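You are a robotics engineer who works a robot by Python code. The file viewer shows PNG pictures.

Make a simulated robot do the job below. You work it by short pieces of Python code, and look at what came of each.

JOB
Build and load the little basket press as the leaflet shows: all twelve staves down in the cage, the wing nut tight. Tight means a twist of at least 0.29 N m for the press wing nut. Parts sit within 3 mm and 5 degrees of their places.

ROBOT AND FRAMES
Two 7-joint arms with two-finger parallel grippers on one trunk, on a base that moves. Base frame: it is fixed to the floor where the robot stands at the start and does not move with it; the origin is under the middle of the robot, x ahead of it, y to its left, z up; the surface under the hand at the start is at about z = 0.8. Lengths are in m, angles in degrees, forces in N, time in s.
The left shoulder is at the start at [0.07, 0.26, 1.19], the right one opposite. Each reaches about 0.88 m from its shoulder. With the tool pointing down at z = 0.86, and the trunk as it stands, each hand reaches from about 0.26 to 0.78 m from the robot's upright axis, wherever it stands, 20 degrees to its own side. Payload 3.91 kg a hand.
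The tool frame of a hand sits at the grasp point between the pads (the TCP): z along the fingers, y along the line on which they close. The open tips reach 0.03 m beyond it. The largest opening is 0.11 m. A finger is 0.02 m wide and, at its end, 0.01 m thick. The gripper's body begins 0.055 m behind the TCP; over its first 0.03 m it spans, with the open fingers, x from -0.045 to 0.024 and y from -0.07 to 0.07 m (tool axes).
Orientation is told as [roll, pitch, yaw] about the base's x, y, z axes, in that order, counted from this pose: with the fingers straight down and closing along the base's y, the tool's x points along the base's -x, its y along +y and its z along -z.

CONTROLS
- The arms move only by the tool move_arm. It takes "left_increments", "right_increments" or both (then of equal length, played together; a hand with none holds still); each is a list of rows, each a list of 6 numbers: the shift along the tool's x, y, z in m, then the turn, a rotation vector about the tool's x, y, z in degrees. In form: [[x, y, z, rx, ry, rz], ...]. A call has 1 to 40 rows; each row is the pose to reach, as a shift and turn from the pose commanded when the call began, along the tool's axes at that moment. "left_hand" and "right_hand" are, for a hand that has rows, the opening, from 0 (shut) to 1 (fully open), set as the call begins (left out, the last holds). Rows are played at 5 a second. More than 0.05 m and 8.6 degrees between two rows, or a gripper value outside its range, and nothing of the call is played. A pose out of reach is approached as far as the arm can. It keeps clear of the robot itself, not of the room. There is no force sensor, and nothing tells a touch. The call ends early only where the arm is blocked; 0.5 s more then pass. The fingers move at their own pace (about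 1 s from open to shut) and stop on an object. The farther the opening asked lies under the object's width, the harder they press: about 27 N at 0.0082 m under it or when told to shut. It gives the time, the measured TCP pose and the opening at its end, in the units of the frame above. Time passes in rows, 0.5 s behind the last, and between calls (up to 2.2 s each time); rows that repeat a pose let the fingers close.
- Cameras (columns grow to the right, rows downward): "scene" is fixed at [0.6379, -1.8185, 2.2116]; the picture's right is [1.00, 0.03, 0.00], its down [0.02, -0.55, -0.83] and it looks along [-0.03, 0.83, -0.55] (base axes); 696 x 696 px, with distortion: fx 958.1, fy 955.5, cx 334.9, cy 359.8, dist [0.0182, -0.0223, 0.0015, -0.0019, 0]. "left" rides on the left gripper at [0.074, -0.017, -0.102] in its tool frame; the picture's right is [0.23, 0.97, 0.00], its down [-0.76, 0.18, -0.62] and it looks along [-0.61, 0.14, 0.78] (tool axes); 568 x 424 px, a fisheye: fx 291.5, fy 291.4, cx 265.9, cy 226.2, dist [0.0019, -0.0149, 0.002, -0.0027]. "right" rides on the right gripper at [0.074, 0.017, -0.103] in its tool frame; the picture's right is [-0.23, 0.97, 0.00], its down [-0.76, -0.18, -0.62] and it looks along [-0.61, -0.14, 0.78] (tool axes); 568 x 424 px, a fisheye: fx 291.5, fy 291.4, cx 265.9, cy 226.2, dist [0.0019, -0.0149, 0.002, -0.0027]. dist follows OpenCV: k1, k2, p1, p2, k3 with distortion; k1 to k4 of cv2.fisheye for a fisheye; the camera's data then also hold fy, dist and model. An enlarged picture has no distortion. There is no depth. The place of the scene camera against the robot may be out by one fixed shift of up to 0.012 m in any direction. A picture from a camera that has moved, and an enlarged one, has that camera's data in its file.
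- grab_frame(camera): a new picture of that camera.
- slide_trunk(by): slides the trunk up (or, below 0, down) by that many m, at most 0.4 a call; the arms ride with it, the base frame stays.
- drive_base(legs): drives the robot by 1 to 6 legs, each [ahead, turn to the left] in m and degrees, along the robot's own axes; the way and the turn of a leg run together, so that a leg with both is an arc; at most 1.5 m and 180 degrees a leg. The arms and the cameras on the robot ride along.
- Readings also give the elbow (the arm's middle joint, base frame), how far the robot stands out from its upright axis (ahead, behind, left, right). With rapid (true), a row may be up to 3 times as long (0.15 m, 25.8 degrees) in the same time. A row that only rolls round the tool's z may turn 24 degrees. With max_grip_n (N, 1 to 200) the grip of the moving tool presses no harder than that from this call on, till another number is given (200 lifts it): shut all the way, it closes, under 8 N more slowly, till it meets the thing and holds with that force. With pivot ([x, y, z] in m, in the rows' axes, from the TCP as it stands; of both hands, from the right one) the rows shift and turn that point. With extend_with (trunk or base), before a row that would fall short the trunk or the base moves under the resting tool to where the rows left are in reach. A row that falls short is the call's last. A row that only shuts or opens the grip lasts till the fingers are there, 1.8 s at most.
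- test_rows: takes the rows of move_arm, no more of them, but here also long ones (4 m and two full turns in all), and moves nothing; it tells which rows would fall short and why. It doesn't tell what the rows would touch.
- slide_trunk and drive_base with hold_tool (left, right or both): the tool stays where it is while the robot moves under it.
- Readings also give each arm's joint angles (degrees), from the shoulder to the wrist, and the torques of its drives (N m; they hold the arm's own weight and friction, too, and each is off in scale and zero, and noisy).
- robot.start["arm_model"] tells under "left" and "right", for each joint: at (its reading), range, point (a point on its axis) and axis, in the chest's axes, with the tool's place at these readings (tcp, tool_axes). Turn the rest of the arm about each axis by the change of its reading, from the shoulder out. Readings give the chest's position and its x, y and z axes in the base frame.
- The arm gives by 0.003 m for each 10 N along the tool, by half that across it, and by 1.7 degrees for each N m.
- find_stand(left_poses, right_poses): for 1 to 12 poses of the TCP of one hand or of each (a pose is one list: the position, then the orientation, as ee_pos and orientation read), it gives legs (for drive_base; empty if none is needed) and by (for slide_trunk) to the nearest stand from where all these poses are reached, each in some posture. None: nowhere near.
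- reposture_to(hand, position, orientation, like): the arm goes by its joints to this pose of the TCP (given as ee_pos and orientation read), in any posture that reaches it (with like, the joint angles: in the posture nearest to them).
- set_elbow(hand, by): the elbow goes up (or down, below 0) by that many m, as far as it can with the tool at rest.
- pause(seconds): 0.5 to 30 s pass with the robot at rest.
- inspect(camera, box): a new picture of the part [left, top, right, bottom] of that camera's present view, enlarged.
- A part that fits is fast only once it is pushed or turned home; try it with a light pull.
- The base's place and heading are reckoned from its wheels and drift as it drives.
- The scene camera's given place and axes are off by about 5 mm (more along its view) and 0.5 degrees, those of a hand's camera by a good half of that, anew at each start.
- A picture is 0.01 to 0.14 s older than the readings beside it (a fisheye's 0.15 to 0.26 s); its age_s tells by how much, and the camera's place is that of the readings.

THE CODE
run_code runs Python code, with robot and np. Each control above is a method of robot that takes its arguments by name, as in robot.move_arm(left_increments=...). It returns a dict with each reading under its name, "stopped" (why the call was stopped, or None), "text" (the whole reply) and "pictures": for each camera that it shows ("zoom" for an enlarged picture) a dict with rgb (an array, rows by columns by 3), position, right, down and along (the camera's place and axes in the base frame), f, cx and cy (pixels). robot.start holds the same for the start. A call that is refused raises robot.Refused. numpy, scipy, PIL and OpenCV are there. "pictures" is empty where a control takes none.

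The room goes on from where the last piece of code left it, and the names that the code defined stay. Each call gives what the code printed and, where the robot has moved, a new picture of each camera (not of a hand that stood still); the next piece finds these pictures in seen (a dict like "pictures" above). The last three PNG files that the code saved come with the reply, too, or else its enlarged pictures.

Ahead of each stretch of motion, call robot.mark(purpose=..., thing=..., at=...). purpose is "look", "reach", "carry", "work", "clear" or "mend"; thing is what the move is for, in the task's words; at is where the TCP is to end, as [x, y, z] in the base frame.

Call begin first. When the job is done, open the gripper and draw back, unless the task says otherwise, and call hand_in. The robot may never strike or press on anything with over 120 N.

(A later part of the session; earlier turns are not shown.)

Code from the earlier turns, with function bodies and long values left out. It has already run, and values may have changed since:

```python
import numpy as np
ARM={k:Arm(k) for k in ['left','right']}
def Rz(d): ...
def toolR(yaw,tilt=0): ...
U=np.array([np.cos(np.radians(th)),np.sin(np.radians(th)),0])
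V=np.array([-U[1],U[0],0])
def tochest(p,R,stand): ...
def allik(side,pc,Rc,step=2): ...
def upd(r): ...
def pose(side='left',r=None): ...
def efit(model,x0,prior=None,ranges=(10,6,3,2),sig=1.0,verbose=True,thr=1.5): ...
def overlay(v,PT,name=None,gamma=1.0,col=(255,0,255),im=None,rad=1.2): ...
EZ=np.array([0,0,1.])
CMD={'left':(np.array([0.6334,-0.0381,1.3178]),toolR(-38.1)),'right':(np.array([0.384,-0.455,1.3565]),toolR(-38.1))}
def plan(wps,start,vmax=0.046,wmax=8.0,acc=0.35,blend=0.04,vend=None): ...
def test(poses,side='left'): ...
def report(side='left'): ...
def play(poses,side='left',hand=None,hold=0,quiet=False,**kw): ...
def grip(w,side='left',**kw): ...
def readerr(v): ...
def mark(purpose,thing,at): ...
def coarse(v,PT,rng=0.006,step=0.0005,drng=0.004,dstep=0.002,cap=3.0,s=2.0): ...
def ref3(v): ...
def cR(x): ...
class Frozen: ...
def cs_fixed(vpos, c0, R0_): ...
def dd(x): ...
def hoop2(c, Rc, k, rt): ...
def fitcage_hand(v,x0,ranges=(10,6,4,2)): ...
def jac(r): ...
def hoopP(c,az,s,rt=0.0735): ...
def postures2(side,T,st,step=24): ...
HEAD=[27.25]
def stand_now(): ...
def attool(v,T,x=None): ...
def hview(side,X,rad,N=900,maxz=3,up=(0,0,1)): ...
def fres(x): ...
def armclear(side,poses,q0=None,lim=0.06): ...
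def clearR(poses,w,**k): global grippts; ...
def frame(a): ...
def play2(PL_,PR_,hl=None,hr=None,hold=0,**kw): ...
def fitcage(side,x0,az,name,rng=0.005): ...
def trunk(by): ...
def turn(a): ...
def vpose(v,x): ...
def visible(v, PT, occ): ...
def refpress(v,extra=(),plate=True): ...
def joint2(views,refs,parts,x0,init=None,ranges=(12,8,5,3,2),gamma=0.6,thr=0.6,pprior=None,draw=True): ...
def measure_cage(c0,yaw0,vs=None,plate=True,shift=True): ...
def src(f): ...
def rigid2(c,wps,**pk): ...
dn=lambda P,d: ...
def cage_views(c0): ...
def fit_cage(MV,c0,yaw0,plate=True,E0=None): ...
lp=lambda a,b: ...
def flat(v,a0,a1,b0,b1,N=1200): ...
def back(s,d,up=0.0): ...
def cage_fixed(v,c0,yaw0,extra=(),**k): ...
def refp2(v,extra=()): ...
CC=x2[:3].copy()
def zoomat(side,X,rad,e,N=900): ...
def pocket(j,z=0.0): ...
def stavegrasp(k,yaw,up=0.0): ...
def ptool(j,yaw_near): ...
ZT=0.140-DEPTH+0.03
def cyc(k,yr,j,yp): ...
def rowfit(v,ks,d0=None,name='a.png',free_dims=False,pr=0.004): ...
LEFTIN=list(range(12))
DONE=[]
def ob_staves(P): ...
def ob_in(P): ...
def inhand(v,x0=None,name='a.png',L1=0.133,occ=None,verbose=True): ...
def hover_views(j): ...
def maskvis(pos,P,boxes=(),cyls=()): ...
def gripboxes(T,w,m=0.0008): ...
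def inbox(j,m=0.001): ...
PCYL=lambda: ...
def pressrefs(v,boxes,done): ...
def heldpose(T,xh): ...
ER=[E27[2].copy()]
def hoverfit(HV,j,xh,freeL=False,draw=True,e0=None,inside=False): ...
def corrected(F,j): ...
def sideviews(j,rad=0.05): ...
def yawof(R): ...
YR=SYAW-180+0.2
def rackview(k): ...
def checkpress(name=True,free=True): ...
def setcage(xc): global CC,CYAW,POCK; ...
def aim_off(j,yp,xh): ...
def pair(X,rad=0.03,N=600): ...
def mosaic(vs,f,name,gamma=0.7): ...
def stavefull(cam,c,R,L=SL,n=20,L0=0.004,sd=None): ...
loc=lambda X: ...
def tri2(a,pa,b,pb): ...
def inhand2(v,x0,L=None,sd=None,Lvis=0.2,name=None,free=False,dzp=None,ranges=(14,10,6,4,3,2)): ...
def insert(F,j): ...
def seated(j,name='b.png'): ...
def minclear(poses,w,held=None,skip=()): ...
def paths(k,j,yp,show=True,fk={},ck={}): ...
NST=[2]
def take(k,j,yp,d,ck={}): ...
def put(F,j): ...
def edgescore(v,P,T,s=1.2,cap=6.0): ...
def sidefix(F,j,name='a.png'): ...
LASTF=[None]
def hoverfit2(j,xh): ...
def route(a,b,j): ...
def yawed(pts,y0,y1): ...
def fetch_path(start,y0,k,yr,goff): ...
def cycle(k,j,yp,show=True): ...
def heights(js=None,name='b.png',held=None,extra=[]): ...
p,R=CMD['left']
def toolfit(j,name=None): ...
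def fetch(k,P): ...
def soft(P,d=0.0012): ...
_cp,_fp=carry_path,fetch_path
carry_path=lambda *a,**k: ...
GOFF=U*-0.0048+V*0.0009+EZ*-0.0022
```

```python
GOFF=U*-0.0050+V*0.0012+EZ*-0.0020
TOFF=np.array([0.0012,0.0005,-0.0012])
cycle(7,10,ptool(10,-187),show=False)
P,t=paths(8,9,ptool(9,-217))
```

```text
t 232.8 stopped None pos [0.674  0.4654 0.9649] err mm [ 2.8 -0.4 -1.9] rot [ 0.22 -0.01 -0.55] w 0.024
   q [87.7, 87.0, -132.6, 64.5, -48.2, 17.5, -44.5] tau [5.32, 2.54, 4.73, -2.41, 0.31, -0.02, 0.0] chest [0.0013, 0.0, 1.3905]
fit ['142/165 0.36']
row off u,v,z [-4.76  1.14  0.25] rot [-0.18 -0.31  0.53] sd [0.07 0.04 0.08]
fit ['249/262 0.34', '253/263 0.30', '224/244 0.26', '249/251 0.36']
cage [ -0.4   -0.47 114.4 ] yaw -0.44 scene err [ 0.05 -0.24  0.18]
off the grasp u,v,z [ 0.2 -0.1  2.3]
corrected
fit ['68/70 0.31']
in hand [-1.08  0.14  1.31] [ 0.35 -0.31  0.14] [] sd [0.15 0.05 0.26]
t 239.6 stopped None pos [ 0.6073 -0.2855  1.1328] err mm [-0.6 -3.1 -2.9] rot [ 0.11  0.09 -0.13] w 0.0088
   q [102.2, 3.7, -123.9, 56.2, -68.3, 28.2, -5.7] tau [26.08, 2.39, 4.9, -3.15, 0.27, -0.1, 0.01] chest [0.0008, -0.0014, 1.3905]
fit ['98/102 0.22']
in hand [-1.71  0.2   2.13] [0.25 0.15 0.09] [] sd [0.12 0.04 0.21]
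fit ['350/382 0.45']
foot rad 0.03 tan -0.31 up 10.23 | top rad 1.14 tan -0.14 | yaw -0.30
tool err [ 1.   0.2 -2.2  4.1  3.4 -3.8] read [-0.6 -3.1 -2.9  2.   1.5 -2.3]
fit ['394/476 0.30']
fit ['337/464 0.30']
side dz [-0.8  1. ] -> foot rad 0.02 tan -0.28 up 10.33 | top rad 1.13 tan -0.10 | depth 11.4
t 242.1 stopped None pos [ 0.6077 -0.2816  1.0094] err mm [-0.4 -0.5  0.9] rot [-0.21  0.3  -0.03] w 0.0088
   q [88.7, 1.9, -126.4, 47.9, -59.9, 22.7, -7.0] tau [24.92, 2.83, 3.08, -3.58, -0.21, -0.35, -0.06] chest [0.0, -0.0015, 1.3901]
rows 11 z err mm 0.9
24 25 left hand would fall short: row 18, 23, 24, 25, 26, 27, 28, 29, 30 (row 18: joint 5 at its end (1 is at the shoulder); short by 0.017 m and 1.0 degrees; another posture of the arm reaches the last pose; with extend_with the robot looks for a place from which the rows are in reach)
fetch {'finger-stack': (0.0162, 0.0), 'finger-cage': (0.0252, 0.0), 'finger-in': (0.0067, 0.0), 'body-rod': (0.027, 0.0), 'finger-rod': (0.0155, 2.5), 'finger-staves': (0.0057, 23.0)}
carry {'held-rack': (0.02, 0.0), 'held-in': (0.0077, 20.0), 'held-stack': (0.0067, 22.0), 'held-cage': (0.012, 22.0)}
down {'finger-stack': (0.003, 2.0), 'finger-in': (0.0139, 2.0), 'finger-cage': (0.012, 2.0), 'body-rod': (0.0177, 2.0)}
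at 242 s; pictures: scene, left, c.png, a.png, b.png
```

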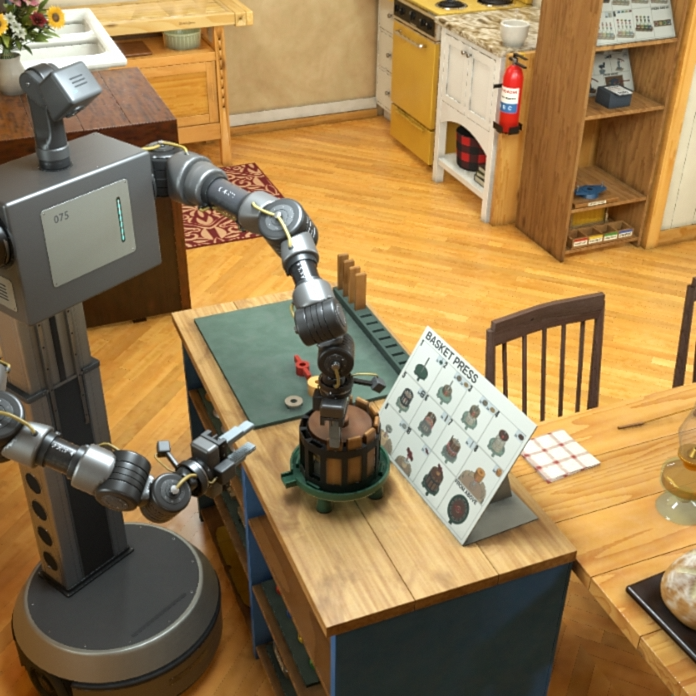

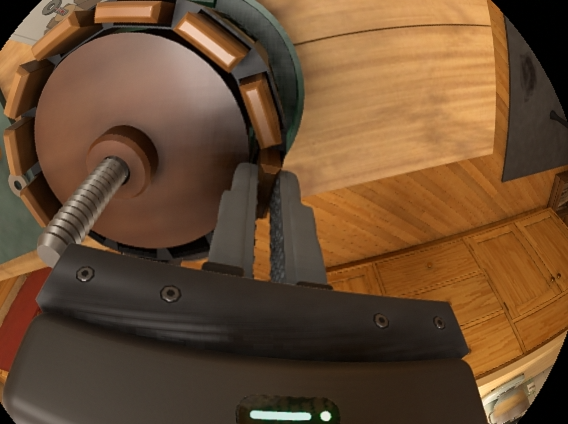

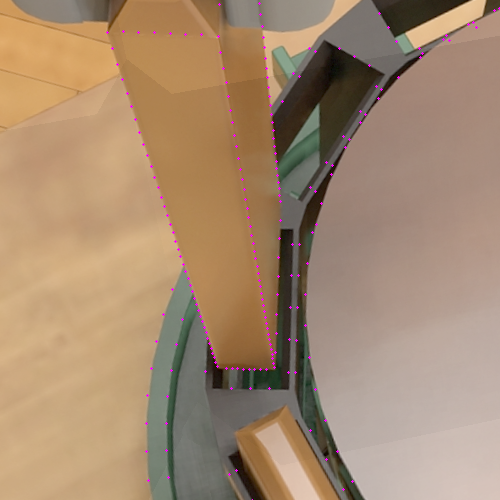

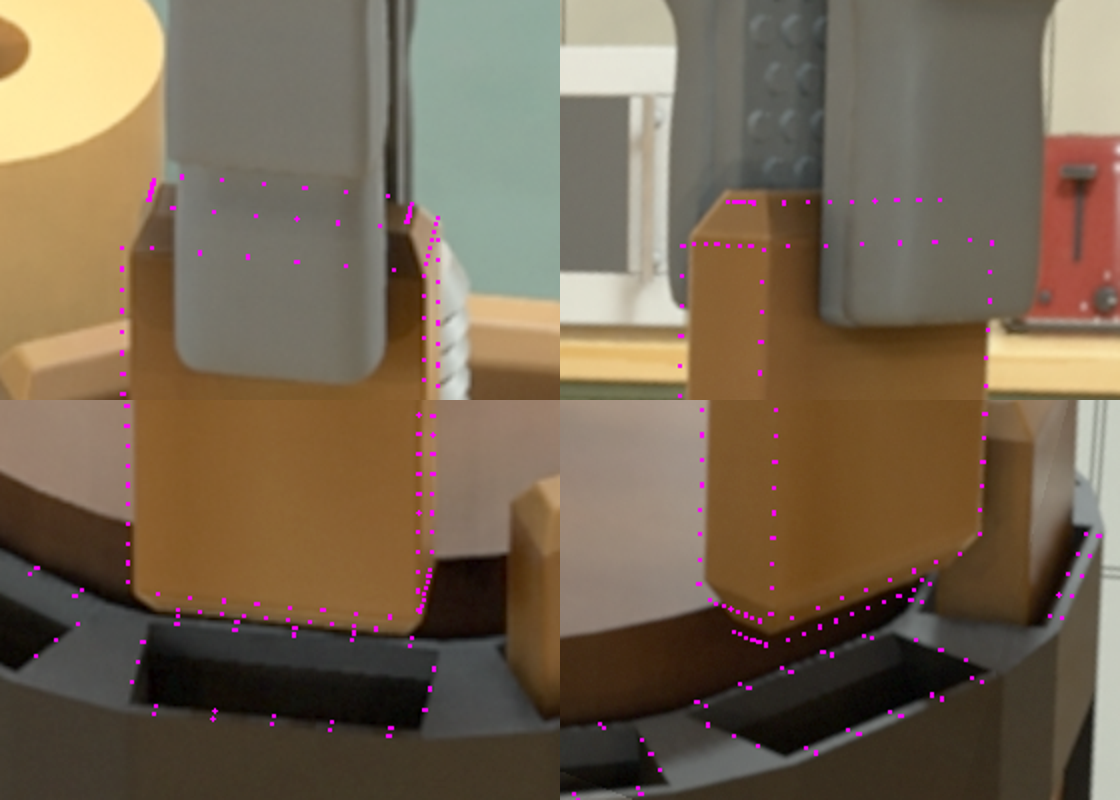

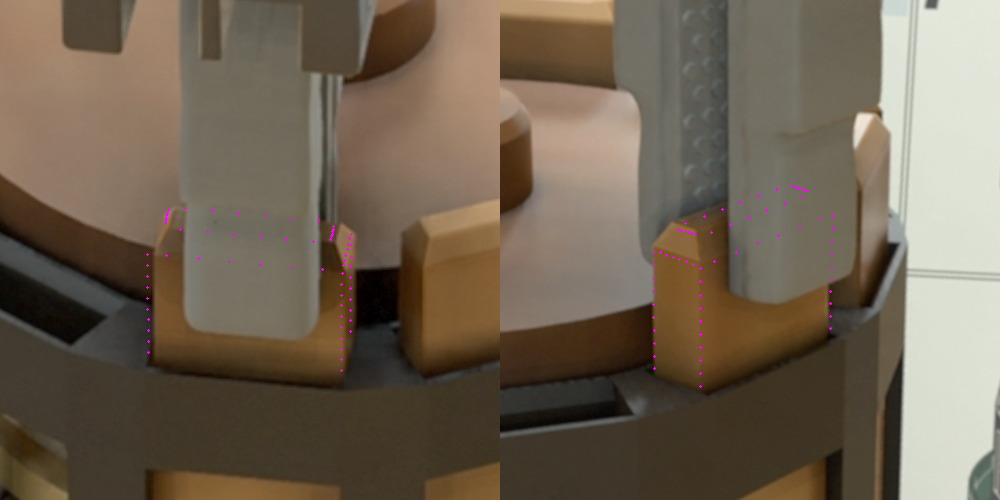

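```python
A=ARM['left']
def sim(poses,q0,st):
    q=np.radians(q0); out=[]
    for T in poses:
        q,e=A.ik(*tochest(*T,st),q); out.append(np.r_[np.degrees(q),e*1000])
    return np.array(out)
def family(T,st,j5=-50):
    pc,Rc=tochest(*T,st); q,m,D=allik('left',pc,Rc,step=6); ok=(m.min(1)>0)&(q[:,0]>40)&(q[:,2]<-60)
    if not ok.any(): return None
    q=q[ok]; return np.round(q[np.abs(q[:,4]-j5).argmin()]).astype(int)
for h in (-37.4,-26,-23,-20):
    st=(0,0,h,1.39); print(h,'pocket9',family((pocket(9,ZT-0.114),toolR(ptool(9,-217))),st,-60),family((pocket(9,ZT+0.048),toolR(ptool(9,-217))),st,-70))
    for k in (7,9,11): print('    ',k,family(stavegrasp(k,YR),st),family(stavegrasp(k,YR,0.07),st,-55))
```

```text
-37.4 pocket9 [  91    6 -123   64  -60   15  -29] [ 107    9 -117   72  -72   23  -27]
     7 [  95   86 -140   64  -48   18  -44] [ 45  93 -71  68 -66  12 -51]
     9 None [ 55  97 -90  62 -60  20 -59]
     11 [ 169  118  -96   21  -66  -72 -141] [  59   98 -105   50  -54   31  -67]
-26 pocket9 [  87  -17 -133   36  -60   30  -39] [ 104  -13 -123   47  -72   35  -40]
     7 [  89   68 -135   60  -48   21  -40] [ 105   72 -139   65  -60   18  -44]
     9 [  85   74 -133   54  -48   24  -50] [ 110   78 -145   60  -60   21  -54]
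     11 [  72   77 -123   42  -48   32  -61] [ 108   81 -147   49  -60   27  -66]
-23 pocket9 None [ 103  -20 -128   37  -72   41  -45]
     7 [  88   63 -135   57  -48   22  -39] [ 106   65 -146   65  -54   23  -39]
     9 [  85   69 -133   53  -48   25  -49] [ 104   73 -139   59  -60   21  -53]
     11 [  76   72 -128   41  -48   33  -60] [ 101   77 -140   48  -60   27  -66]
-20 pocket9 None None
     7 [  88   58 -135   54  -48   24  -39] [ 103   60 -143   62  -54   24  -39]
     9 [  85   64 -134   51  -48   27  -48] [ 105   67 -147   59  -54   26  -48]
     11 [  78   68 -130   39  -48   34  -59] [  97   72 -137   46  -60   28  -65]
at 242 s; pictures: none, as the robot has not moved
```

```python
p,R=CMD['left']
P=plan([(p+EZ*0.02,R,0.02),(p+EZ*0.092,R)],CMD['left'],blend=0.003); print(test(P))
mark('clear','stave 8',P[-1][0])
r=grip(0.22,quiet=True); assert r['left_width']>0.02
play(P,'left')
mark('reach','stave 9',stavegrasp(8,YR)[0])
pr0=pose('right')
r=upd(robot.drive_base(legs=[[0,10.4]],hold_tool='right')); h=r['robot x, y, heading'][2]; d=h-HEAD[0]; HEAD[0]=h
CMD['left']=(Rz(d)@CMD['left'][0],Rz(d)@CMD['left'][1]); print(r['robot x, y, heading'],r['stopped']); report('left'); report('right')
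```

```text
every row is in reach
t 244.3 stopped None pos [ 0.6106 -0.2795  1.1008] err mm [2.5 1.6 0.3] rot [ 0.38  0.23 -0.13] w 0.0239
   q [98.4, 4.6, -122.4, 55.7, -67.4, 24.6, -6.0] tau [25.6, 1.62, 4.93, -3.24, 0.21, 0.12, -0.09] chest [0.0002, 0.0009, 1.3916]
[-0.0018, -0.0011, -27.3] None
t 246.9 stopped None pos [ 0.6496 -0.1677  1.1007] err mm [1.6 2.4 0.2] rot [ 0.24  0.28 -0.03] w 0.0239
   q [98.2, 4.6, -122.0, 55.5, -67.6, 24.3, -6.2] tau [26.19, 1.94, 4.94, -3.1, 0.19, 0.09, -0.09] chest [-0.0, 0.0009, 1.3917]
t 246.9 stopped None pos [ 0.4352 -0.4484  1.108 ] err mm [-2.7 -1.5 -0.6] rot [-0.44 -0.08 -0.3 ] w 0.0398
   q [50.6, 45.2, -69.8, 75.6, -15.6, 52.0, 140.7] tau [19.86, 6.13, 7.62, 3.16, 1.03, 0.62, 0.0] chest [-0.0, 0.0009, 1.3917]
at 247 s; pictures: scene, left
```

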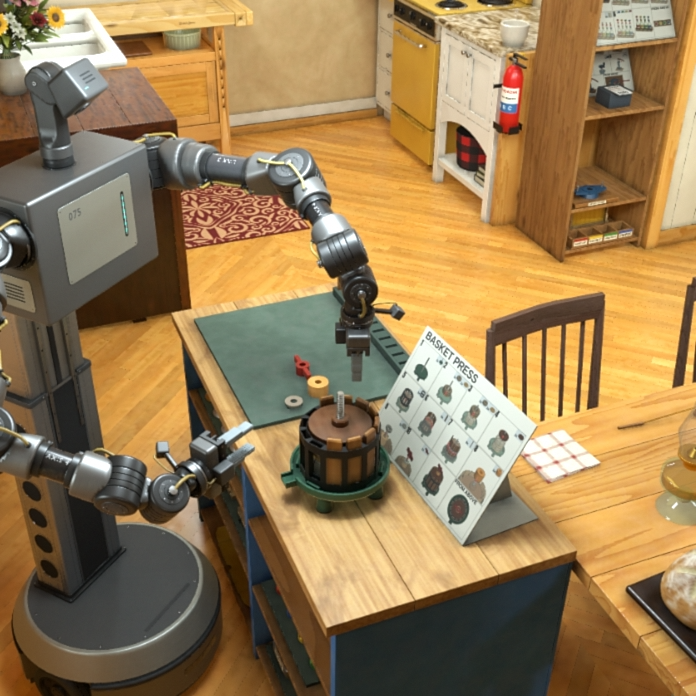

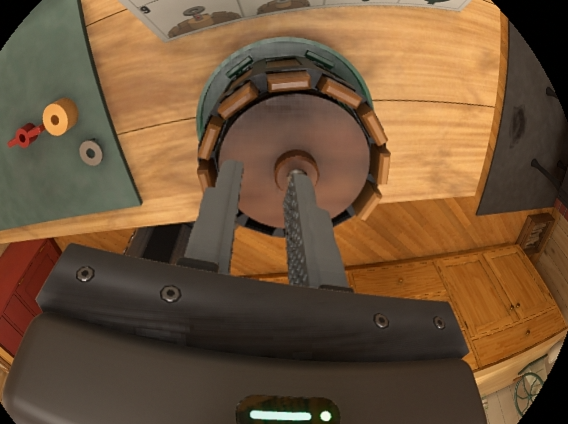

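```python
p,R=CMD['left']; vl=hview('left',CC,0.14,N=1300,maxz=5,up=tuple(-R[:,0])); T=vl['cmd']; rf=pressrefs(vl,gripboxes(T,0.024),DONE)
e=np.r_[-coarse(vl,rf,rng=0.007,drng=0.002),0,0,0]
e,sd=efit(lambda x:[(vpose(vl,x),rf)],e,prior=lambda x:x/[0.004,0.004,0.003,0.005,0.005,0.005],ranges=(12,8,5,3,2),thr=0.6); print('tool err',np.round(e*1000,1),'read',np.round(readerr(vl)*1000,1))
overlay(vpose(vl,e),rf,'a.png',0.6)
print(ER[0]*1000); ER[0][:3]+=pose('right')[0]-pr0[0]; H=heights(); print(ER[0]*1000)
g=stavegrasp(8,YR); g=(g[0]+GOFF,g[1]); b=g[0]+EZ*0.062
P=plan([(np.array([0.665,0.15,1.075]),toolR(-166)),(b,g[1]),(g[0]+EZ*0.02,g[1]),g+(0.012,)],CMD['left'],blend=[0.12,0.02,0.003,0])
Pc=carry_path(P[-1],9,YR,ptool(9,-217)); Pi=[(Pc[-1][0]-EZ*d,Pc[-1][1]) for d in (0.04,0.08,0.129)]
print(len(P),len(Pc),test(P[::2]+[P[-1]]+Pc+Pi)); print(minclear(P,0.024))
```

```text
fit ['296/347 0.46']
tool err [ 2.3  3.6 -1.1  4.8  6.4 -2.7] read [ 1.6  2.4  0.2  4.2  5.  -0.6]
[ 0.2504  2.349  -1.7529 -0.1531  3.983  -8.2138]
fit ['387/503 0.39']
fit ['356/467 0.40']
tops above the seated height (scene, right): {2: [-0.2, -0.6], 1: [-0.4, -0.2], 0: [0.0, -0.8], 3: [0.6, -0.4], 4: [-0.4, -0.2], 5: [-0.6, -0.2], 11: [0.0, 0.0], 10: [-1.2, -0.6]}
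[ -2.0837   0.3002  -2.1321  -2.6045   0.2436 -12.0579]
20 25 every row is in reach
{'finger-rod': (0.0296, 0.0), 'finger-staves': (0.0057, 19.0)}
at 247 s; pictures: scene, a.png, b.png
```

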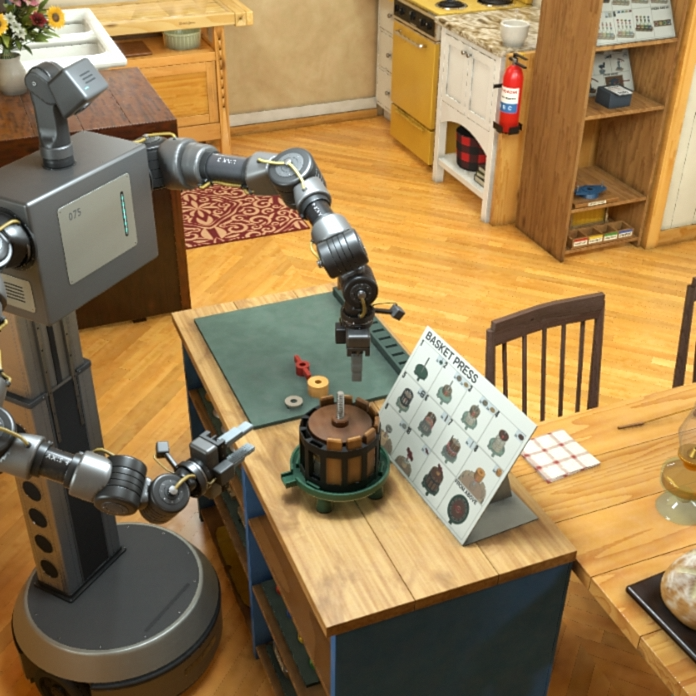

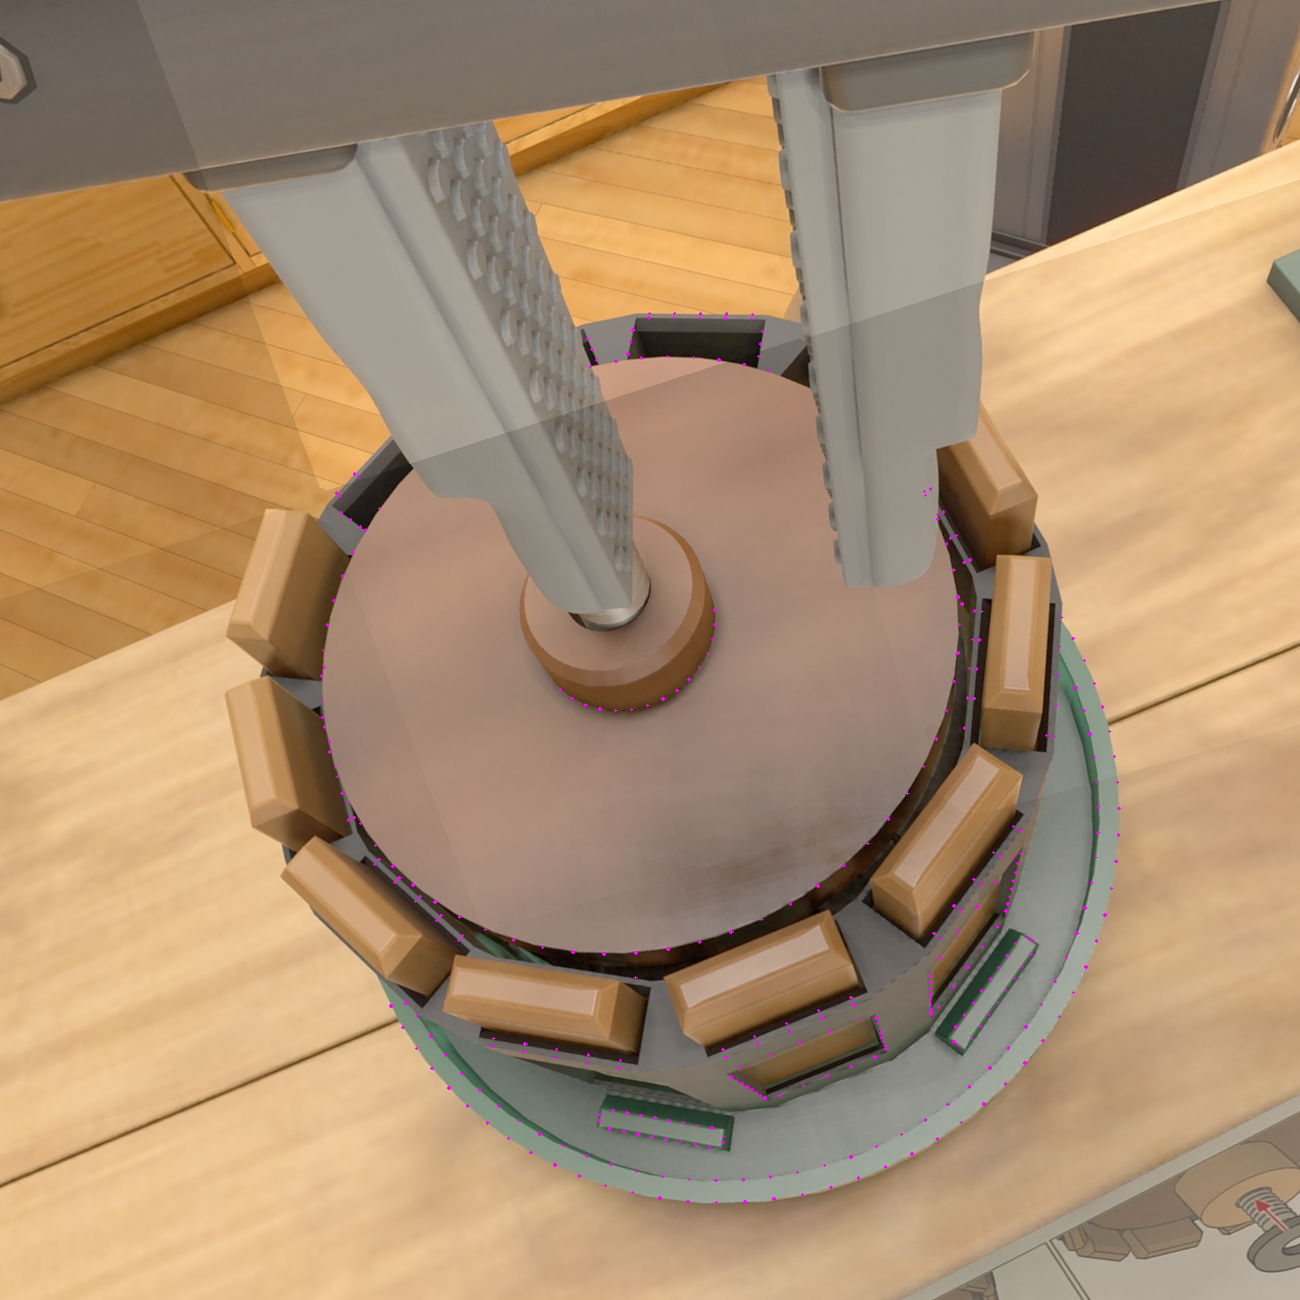

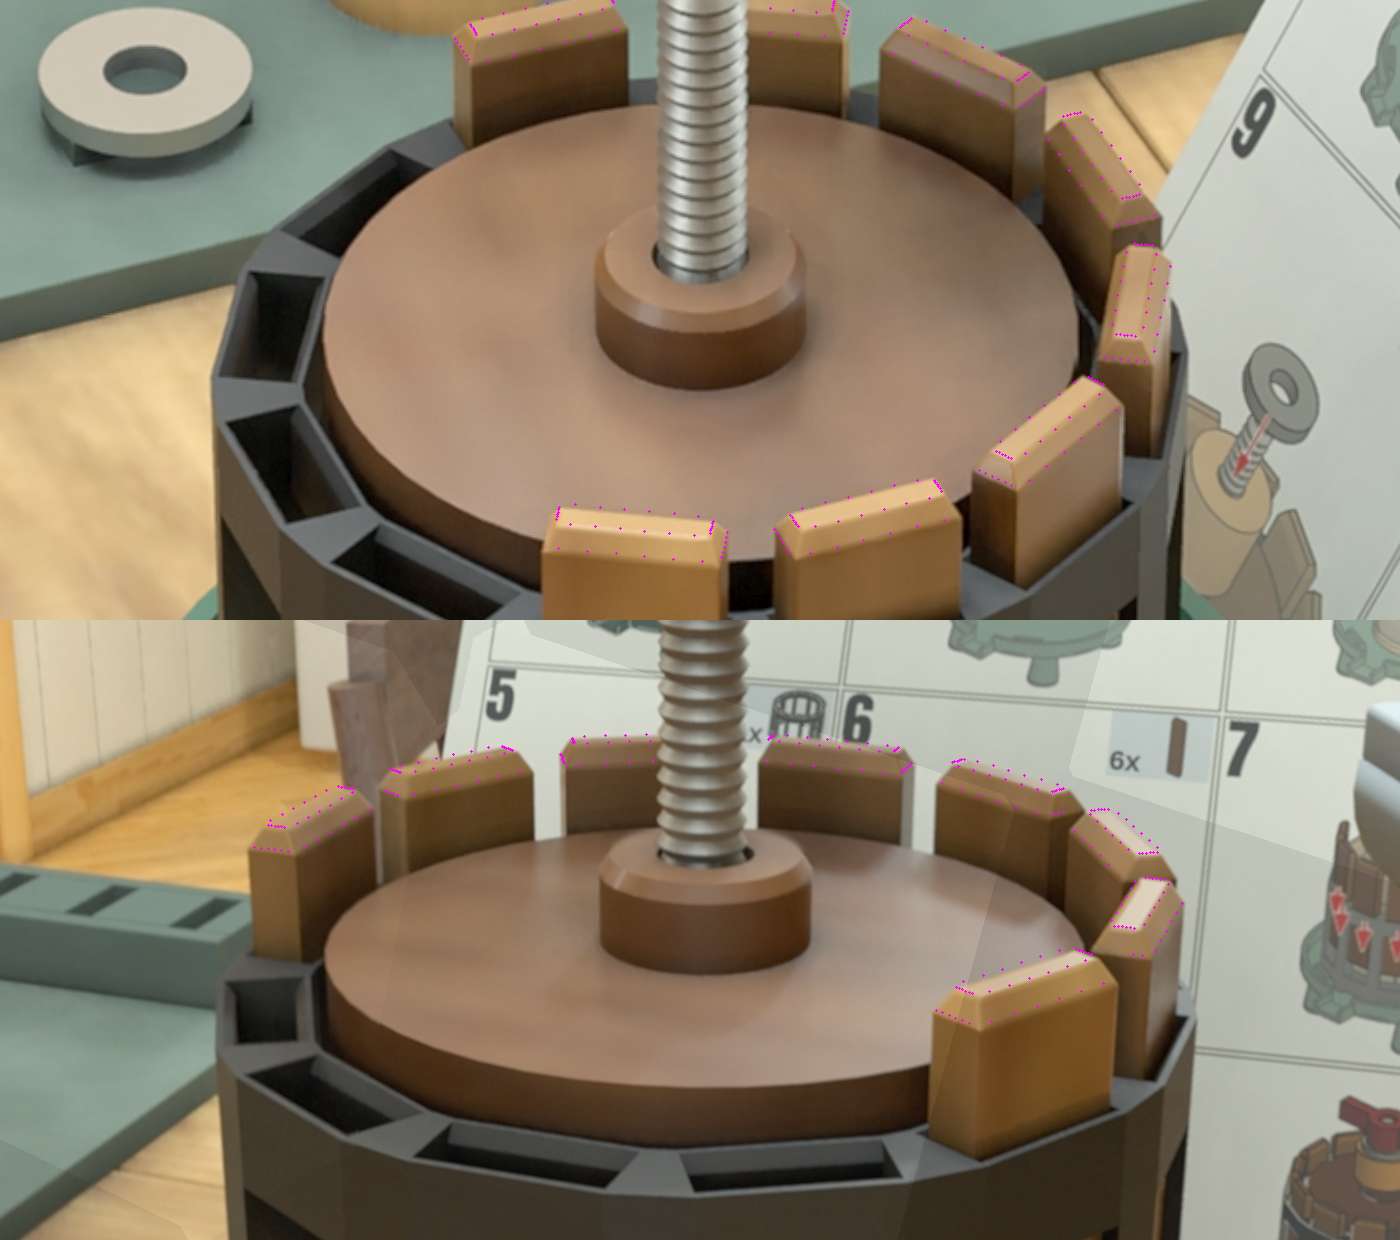

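```python
NST[0]=9
play(P,'left')
v,ks=rackview(8); x=rowfit(v,ks,name=None); d=x[:3]-GOFF; print('off the grasp u,v,z',np.round([d@U*1e3,d@V*1e3,d[2]*1e3],1))
def take(k,j,yp,d,ck={}):
    assert abs(d@V)<0.005 and abs(d@U)<0.005 and abs(d[2])<0.005
    if abs(d[2])>0.003 or abs(d@V)>0.0025:
        p,R=CMD['left']; play([(p+d*[1,1,0.6],R)],'left',quiet=True); print('corrected'); d=d*[0,0,0.4]
    r=grip(0.0,quiet=True); LEFTIN.remove(k); assert 0.007<r['left_width']<0.011
    p,R=CMD['left']; v=hview('left',p+R@[0,0,0.06],0.06,N=1000,maxz=4,up=tuple(-R[:,0])); x0=np.r_[R.T@d,0,0,0]; x0[1]=0
    x0[:3]+=R.T@coarse(v,stavefull(np.array([0.074,0.017,0.12]),*heldpose(v['cmd'],x0),L=0.11),rng=0.003,drng=0)
    xh=inhand2(v,x0,Lvis=0.11,dzp=(x0[2],0.002))
    Pc=carry_path(CMD['left'],j,YR,yp,off=aim_off(j,yp,xh),**ck); t=test(Pc); assert t.startswith('every'),t
    mark('carry','stave %d'%NST[0],pocket(j,ZT-0.114)); play(Pc,'left')
    return hoverfit2(j,xh)
F=take(8,9,ptool(9,-217),d); F=sidefix(F,9); LASTF[0]=F
assert abs(F['rad'])<0.0035 and abs(F['tan'])<0.0035 and abs(F['yaw'])<1.5
put(F,9)
for y in (-247,-67): print(y); P,t=paths(9,8,ptool(8,y))
```

```text
t 251.5 stopped None pos [0.6531 0.5078 0.9689] err mm [-1.4  3.6  2.1] rot [0.23 0.21 0.05] w 0.0239
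   q [80.6, 75.6, -121.9, 58.2, -52.7, 17.9, -49.0] tau [10.97, 6.35, 4.98, -2.12, 0.19, -0.08, -0.03] chest [0.0001, 0.0001, 1.3932]
fit ['140/165 0.31']
row off u,v,z [-2.62 -1.89 -1.52] rot [-0.32 -0.37  0.04] sd [0.07 0.04 0.08]
off the grasp u,v,z [ 2.4 -3.1  0.5]
corrected
fit ['69/71 0.29']
in hand [-0.5  -0.04  0.41] [-0.39 -0.3  -0.21] [] sd [0.14 0.05 0.24]
t 258.9 stopped None pos [ 0.5705 -0.2645  1.1345] err mm [ 0.1  1.6 -0.3] rot [0.12 0.16 0.07] w 0.0089
   q [101.9, -9.7, -123.2, 51.3, -69.0, 31.0, -36.9] tau [25.2, 4.06, 4.72, -3.34, 0.23, 0.08, -0.03] chest [0.0002, 0.0, 1.389]
fit ['94/102 0.32']
in hand [-0.56  0.02  0.32] [-0.3   0.12 -0.22] [] sd [0.13 0.04 0.23]
fit ['319/353 0.42']
foot rad -3.55 tan -1.53 up 12.64 | top rad -3.43 tan -0.77 | yaw 0.07
tool err [ 1.6  3.2 -0.7  9.4  2.4 -2.7] read [ 0.1  1.6 -0.3  2.1  2.8  1.3]
fit ['350/447 0.31']
fit ['322/426 0.29']
side dz [0.2 0.6] -> foot rad -3.57 tan -1.41 up 13.04 | top rad -3.47 tan -0.62 | depth 12.4
Traceback (most recent call last):
  File "code142", line 16, in <module>
    assert abs(F['rad'])<0.0035 and abs(F['tan'])<0.0035 and abs(F['yaw'])<1.5
           ^^^^^^^^^^^^^^^^^^^^^^^^^^^^^^^^^^^^^^^^^^^^^^^^^^^^^^^^^^^^^^^^^^^
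AssertionError
at 259 s; pictures: scene, left, c.png, a.png
```

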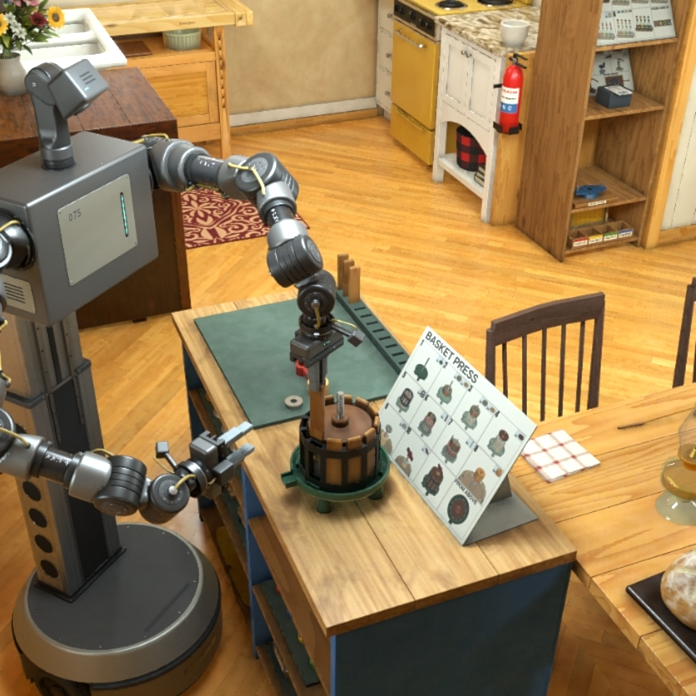

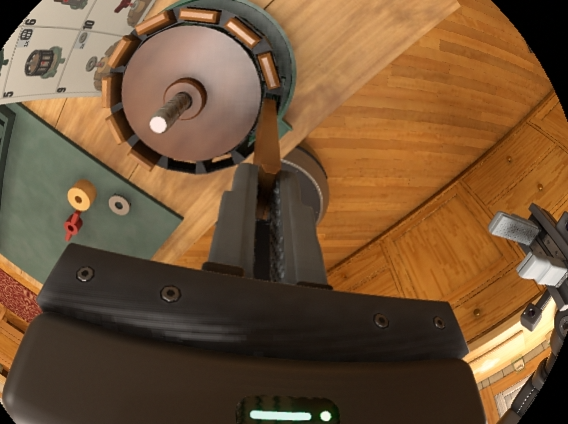

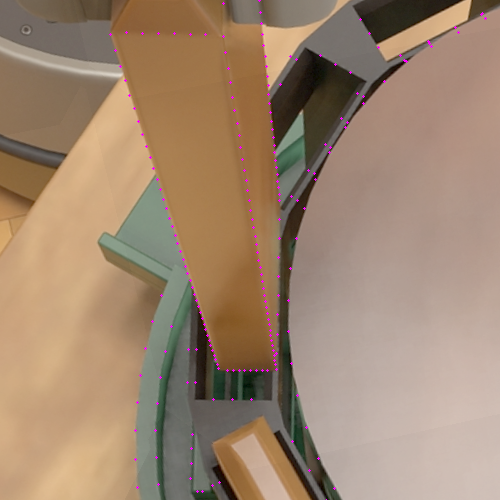

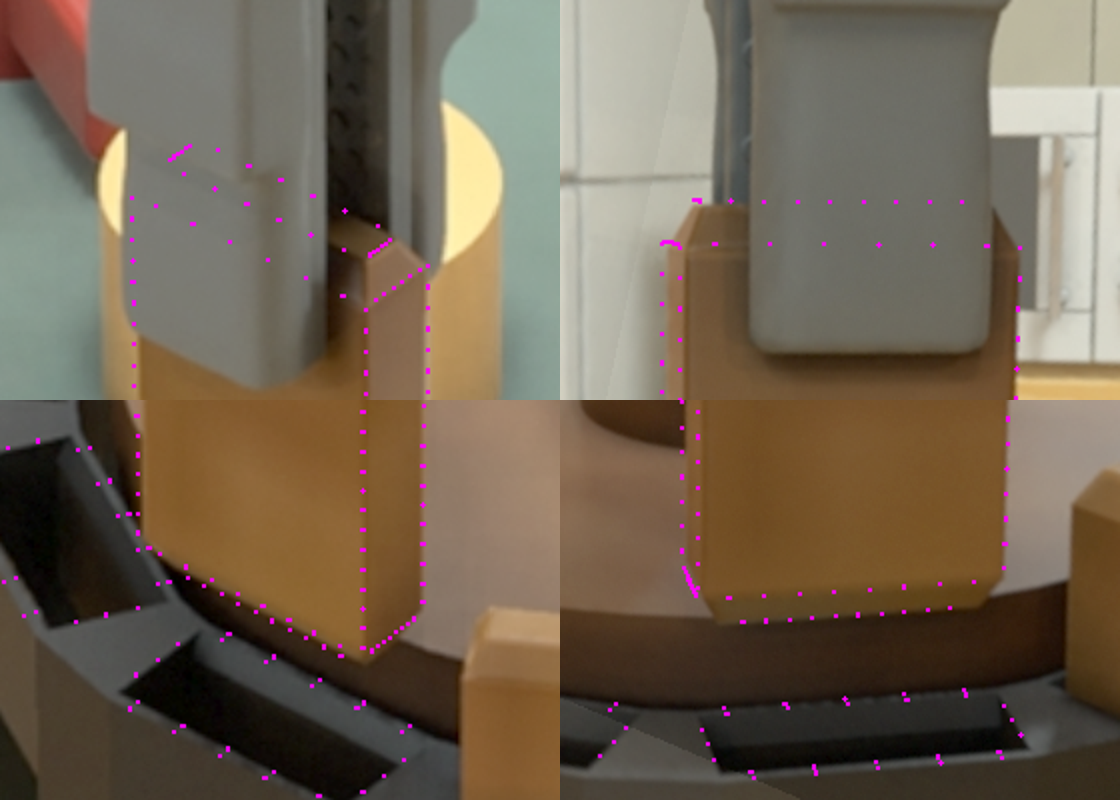

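```python
put(F,9)
TOFF=np.array([0.0017,0.003,-0.0007]); GOFF=U*-0.0034+V*-0.0012+EZ*-0.0020
for y in (-247,-67): print(y); P,t=paths(9,8,ptool(8,y))
```

```text
t 261.8 stopped None pos [ 0.5704 -0.2661  1.0061] err mm [ 1.7  3.1 -1. ] rot [0.15 0.29 0.14] w 0.0089
   q [87.6, -13.3, -129.4, 40.4, -60.5, 27.0, -38.3] tau [24.62, 2.11, 3.59, -3.28, 0.25, -0.03, -0.03] chest [0.0001, -0.0004, 1.389]
rows 12 z err mm -1.0
-247
24 25 every row is in reach
fetch {'finger-stack': (0.0151, 0.0), 'finger-cage': (0.0241, 0.0), 'finger-in': (0.0033, 0.0), 'body-rod': (0.0287, 0.0), 'finger-rod': (0.0252, 2.5), 'finger-staves': (0.0058, 21.5)}
carry {'held-rack': (0.0201, 0.0), 'held-in': (0.0077, 20.0), 'held-stack': (0.0066, 22.0), 'held-cage': (0.012, 22.0)}
down {'finger-stack': (0.003, 2.0), 'finger-in': (0.0139, 2.0), 'finger-cage': (0.012, 2.0), 'body-rod': (0.0176, 2.0)}
-67
24 25 every row is in reach
fetch {'finger-stack': (0.0151, 0.0), 'finger-cage': (0.0241, 0.0), 'finger-in': (0.0033, 0.0), 'body-rod': (0.0287, 0.0), 'finger-rod': (0.0252, 2.5), 'finger-staves': (0.0058, 21.5)}
carry {'held-rack': (0.0201, 0.0), 'held-in': (0.0077, 20.0), 'held-stack': (0.0066, 22.0), 'held-cage': (0.012, 22.0)}
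down {'finger-stack': (0.003, 2.0), 'finger-in': (0.0139, 2.0), 'finger-cage': (0.012, 2.0), 'body-rod': (0.0176, 2.0)}
at 262 s; pictures: scene, left, b.png
```

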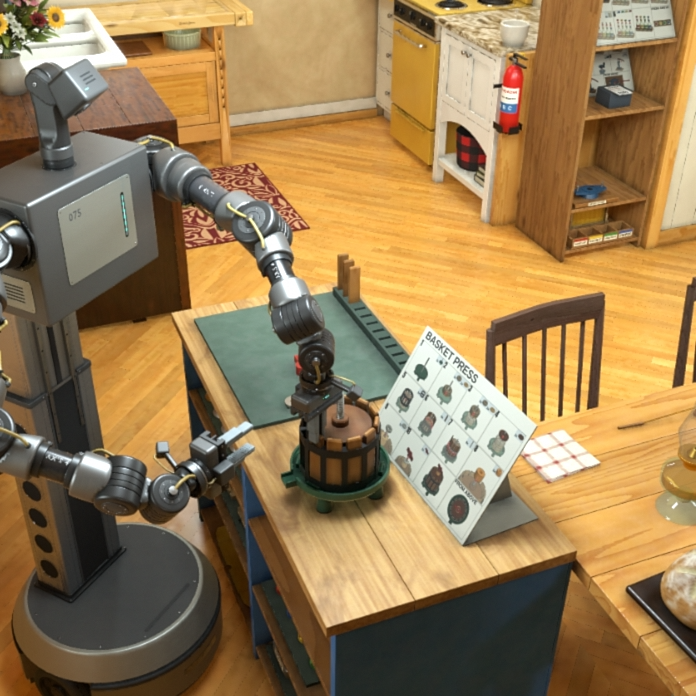

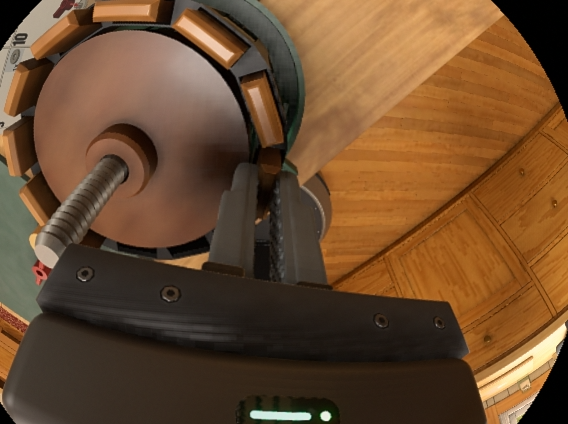

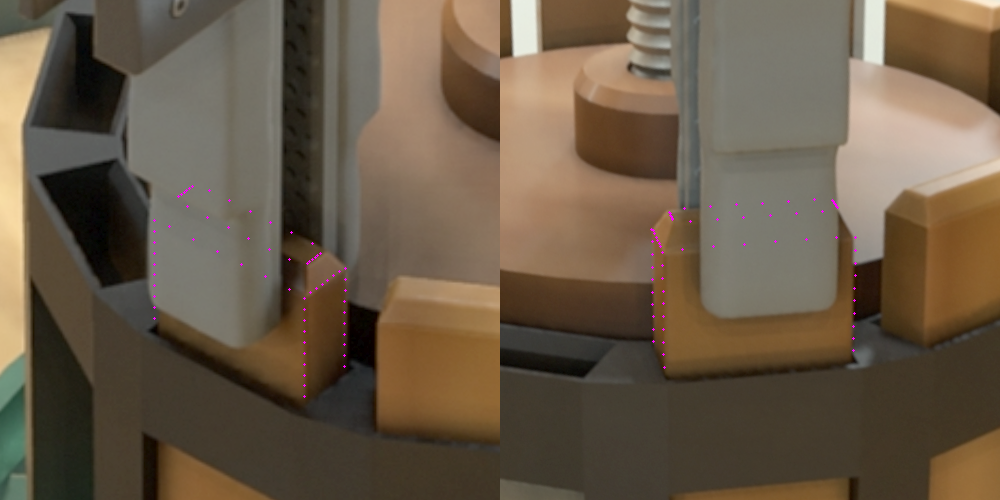

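```python
def cycle(k,j,yp,show=True):
    P,t=paths(k,j,yp,show=show); assert t.startswith('every'),t
    c1=minclear(P[2:-4],0.024); assert min([v[0] for v in c1.values()]+[1])>0.012,c1
    d=fetch(k,P); F=take(k,j,yp,d); F=sidefix(F,j); LASTF[0]=F
    assert abs(F['rad'])<0.004 and abs(F['tan'])<0.0038 and abs(F['yaw'])<1.5
    ez=put(F,j); assert ez<0.004
cycle(9,8,ptool(8,-247),show=False)
print(yawof(CMD['left'][1])); P,t=paths(10,7,ptool(7,-97))
```

```text
t 267.8 stopped None pos [0.6387 0.5456 0.968 ] err mm [-1.4  4.5  1.2] rot [0.38 0.61 0.04] w 0.0238
   q [79.7, 77.6, -122.7, 54.3, -52.5, 21.1, -53.8] tau [9.87, 6.89, 4.64, -2.55, 0.3, -0.07, -0.02] chest [0.001, -0.0004, 1.3884]
fit ['135/165 0.35']
row off u,v,z [-3.51 -3.2  -4.28] rot [-0.34 -0.53  0.05] sd [0.07 0.04 0.09]
fit ['236/248 0.38', '211/224 0.31', '209/229 0.28', '214/216 0.34']
cage [ -0.3   -0.43 114.35] yaw -0.4 scene err [ 0.06 -0.26  0.17]
off the grasp u,v,z [-0.1 -2.  -2.3]
fit ['71/76 0.24']
in hand [-0.77 -0.05 -0.39] [-1.2   0.01  0.22] [] sd [0.13 0.05 0.21]
t 273.9 stopped None pos [ 0.5471 -0.2346  1.1348] err mm [0.2 1.7 1.4] rot [0.03 0.45 0.07] w 0.0088
   q [104.2, -2.3, -119.5, 69.4, -66.3, 24.0, -57.1] tau [24.65, 4.19, 6.14, -2.74, 0.3, -0.01, -0.03] chest [0.0012, -0.0001, 1.3904]
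fit ['100/102 0.17']
in hand [-1.35  0.04  0.35] [-0.82  0.44  0.  ] [] sd [0.11 0.04 0.2 ]
fit ['314/334 0.51']
foot rad -1.08 tan 0.09 up 14.37 | top rad -3.47 tan -0.14 | yaw -0.11
tool err [ 2.6  2.8  2.4  4.4  4.9 -1.2] read [0.2 1.7 1.4 0.5 7.8 1.3]
fit ['298/420 0.35']
fit ['311/421 0.27']
side dz [-2.6  0.6] -> foot rad -1.11 tan 0.21 up 14.77 | top rad -3.51 tan 0.02 | depth 13.8
t 276.4 stopped None pos [ 0.544  -0.2343  1.0065] err mm [0.6 3.4 0.1] rot [-0.09  0.27 -0.03] w 0.0088
   q [90.7, -5.6, -125.0, 61.3, -59.2, 16.1, -58.8] tau [23.18, 2.08, 4.8, -1.74, -0.24, 0.11, -0.01] chest [0.0013, -0.0, 1.3904]
rows 11 z err mm 0.1
112.73531754938745
24 25 every row is in reach
fetch {'finger-stack': (0.0149, 0.0), 'finger-cage': (0.0237, 0.0), 'finger-in': (0.0039, 0.0), 'body-rod': (0.0296, 0.0), 'finger-staves': (0.0058, 21.5)}
carry {'held-rack': (0.0197, 0.0), 'held-in': (0.0077, 20.0), 'held-stack': (0.0063, 22.0), 'held-cage': (0.012, 22.0)}
down {'finger-stack': (0.003, 2.0), 'finger-in': (0.0139, 2.0), 'finger-cage': (0.012, 2.0), 'body-rod': (0.0173, 2.0)}
at 276 s; pictures: scene, left, c.png, a.png, b.png
```

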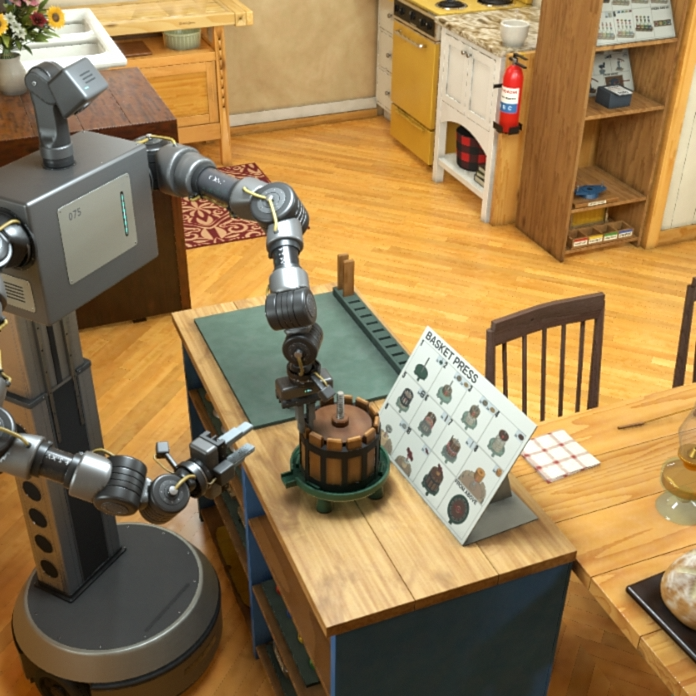

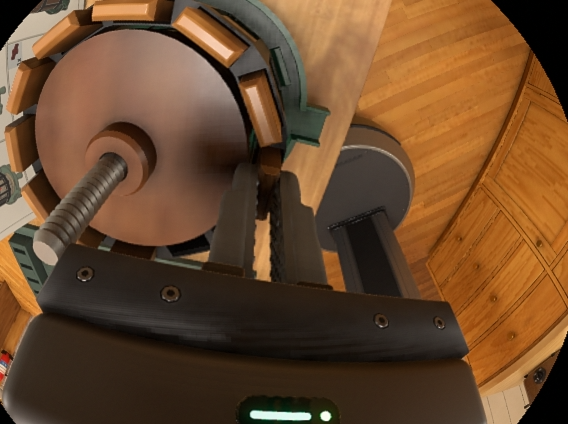

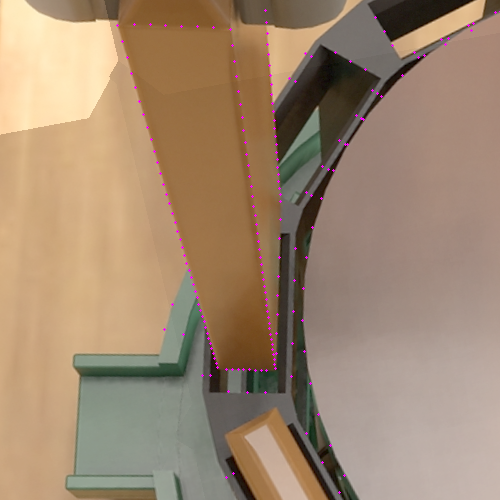

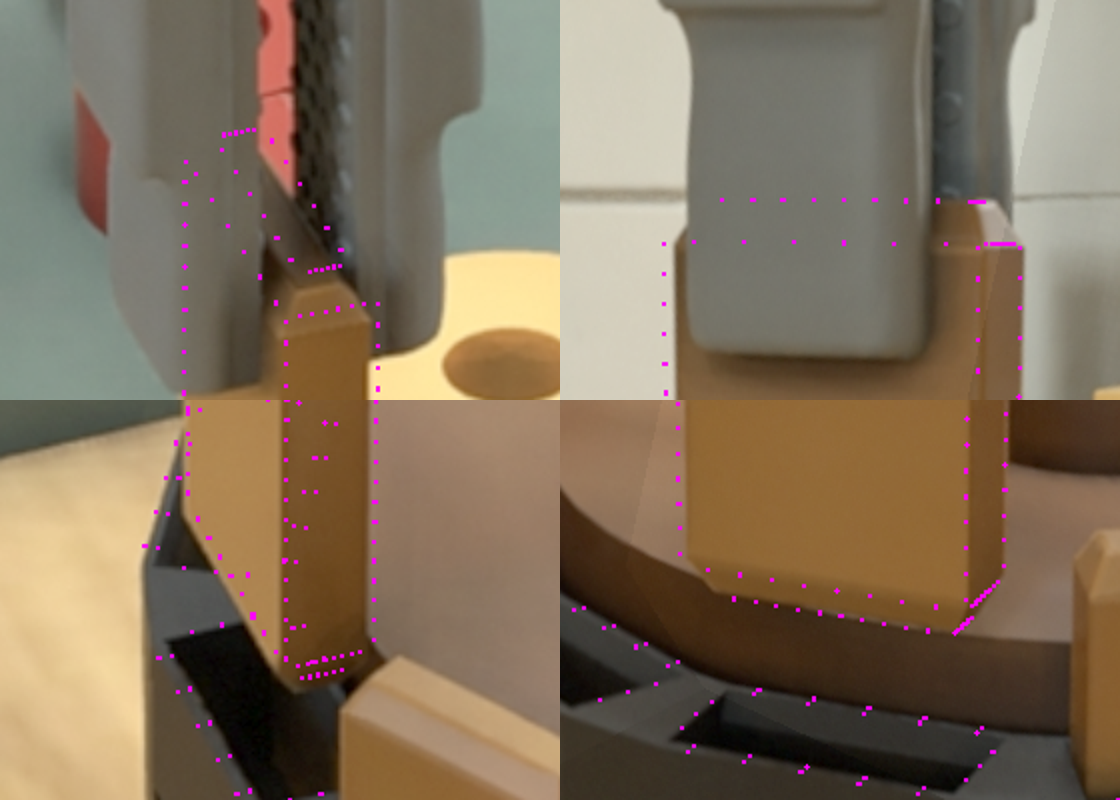

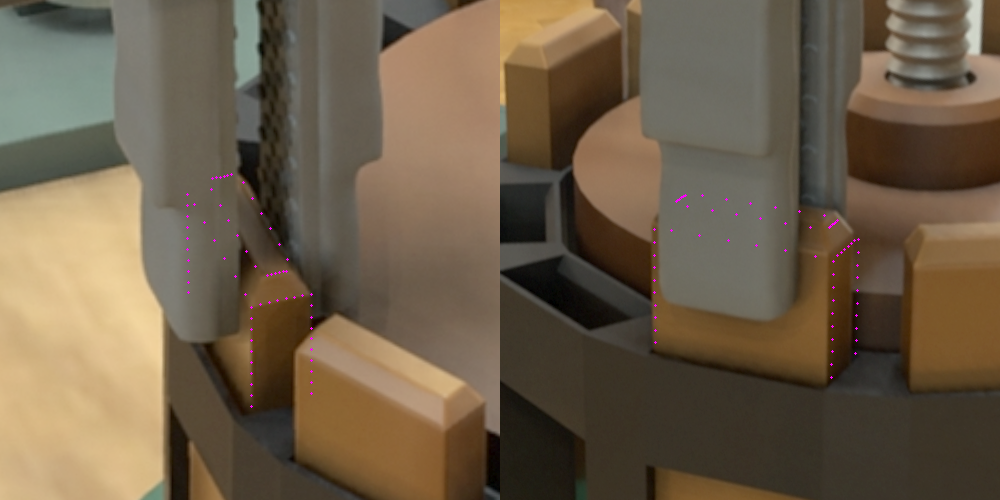

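```python
GOFF=U*-0.0038+V*-0.0028+EZ*-0.0025
cycle(10,7,ptool(7,-97),show=False)
P,t=paths(11,6,ptool(6,-127))
```

```text
t 282.4 stopped None pos [0.6253 0.5813 0.9681] err mm [1.7 3.4 1.8] rot [0.15 0.4  0.05] w 0.024
   q [76.5, 78.3, -124.3, 49.2, -49.3, 26.4, -56.8] tau [8.42, 8.09, 4.05, -3.52, 0.29, -0.06, -0.01] chest [0.001, -0.0001, 1.3914]
fit ['91/110 0.27']
row off u,v,z [-5.78 -1.4  -1.41] rot [-0.23 -0.41 -0.12] sd [0.1  0.05 0.17]
fit ['231/244 0.37', '191/203 0.32', '203/222 0.27', '197/198 0.28']
cage [ -0.32  -0.36 114.32] yaw -0.42 scene err [ 0.06 -0.26  0.16]
off the grasp u,v,z [-2.   1.4  1.1]
fit ['67/70 0.30']
in hand [-1.45 -0.01 -0.57] [-0.08 -0.16  0.32] [] sd [0.14 0.05 0.25]
t 288.5 stopped None pos [ 0.54   -0.1918  1.1342] err mm [1.4 3.1 0.9] rot [0.27 0.57 0.14] w 0.0091
   q [103.4, 5.5, -114.0, 80.8, -69.8, 17.2, 95.6] tau [23.37, 3.37, 7.07, -1.73, 0.33, -0.04, 0.0] chest [0.0006, -0.0003, 1.3914]
fit ['93/101 0.32']
in hand [-1.28  0.04 -0.84] [ 0.05  0.24 -0.27] [] sd [0.14 0.05 0.25]
fit ['312/320 0.36']
foot rad 0.44 tan -1.82 up 13.77 | top rad -1.11 tan -1.01 | yaw 0.31
tool err [3.1 3.3 0.8 3.  9.8 0.3] read [1.4 3.1 0.9 4.8 9.9 2.4]
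fit ['282/435 0.33']
fit ['251/382 0.30']
side dz [-0.8  0.4] -> foot rad 0.43 tan -1.76 up 13.57 | top rad -1.12 tan -0.94 | depth 13.2
t 291.3 stopped None pos [ 0.5383 -0.1926  1.0059] err mm [ 1.1  2.9 -0.2] rot [-0.06  0.04  0.24] w 0.0091
   q [91.1, 3.0, -121.0, 74.8, -59.9, 8.3, 93.7] tau [21.95, 1.75, 6.04, 0.18, -0.07, 0.62, -0.13] chest [0.0009, -0.0005, 1.3913]
rows 12 z err mm -0.2
24 25 every row is in reach
fetch {'finger-stack': (0.0143, 0.0), 'finger-cage': (0.0233, 0.0), 'finger-in': (0.0045, 0.0), 'body-rod': (0.0282, 0.0), 'finger-staves': (0.0042, 21.5)}
carry {'held-rack': (0.0189, 0.0), 'held-in': (0.0077, 20.0), 'held-stack': (0.0061, 22.0), 'held-cage': (0.012, 22.0)}
down {'finger-stack': (0.0029, 2.0), 'finger-in': (0.0139, 2.0), 'finger-cage': (0.012, 2.0), 'body-rod': (0.0172, 2.0)}
at 291 s; pictures: scene, left, c.png, a.png, b.png
```

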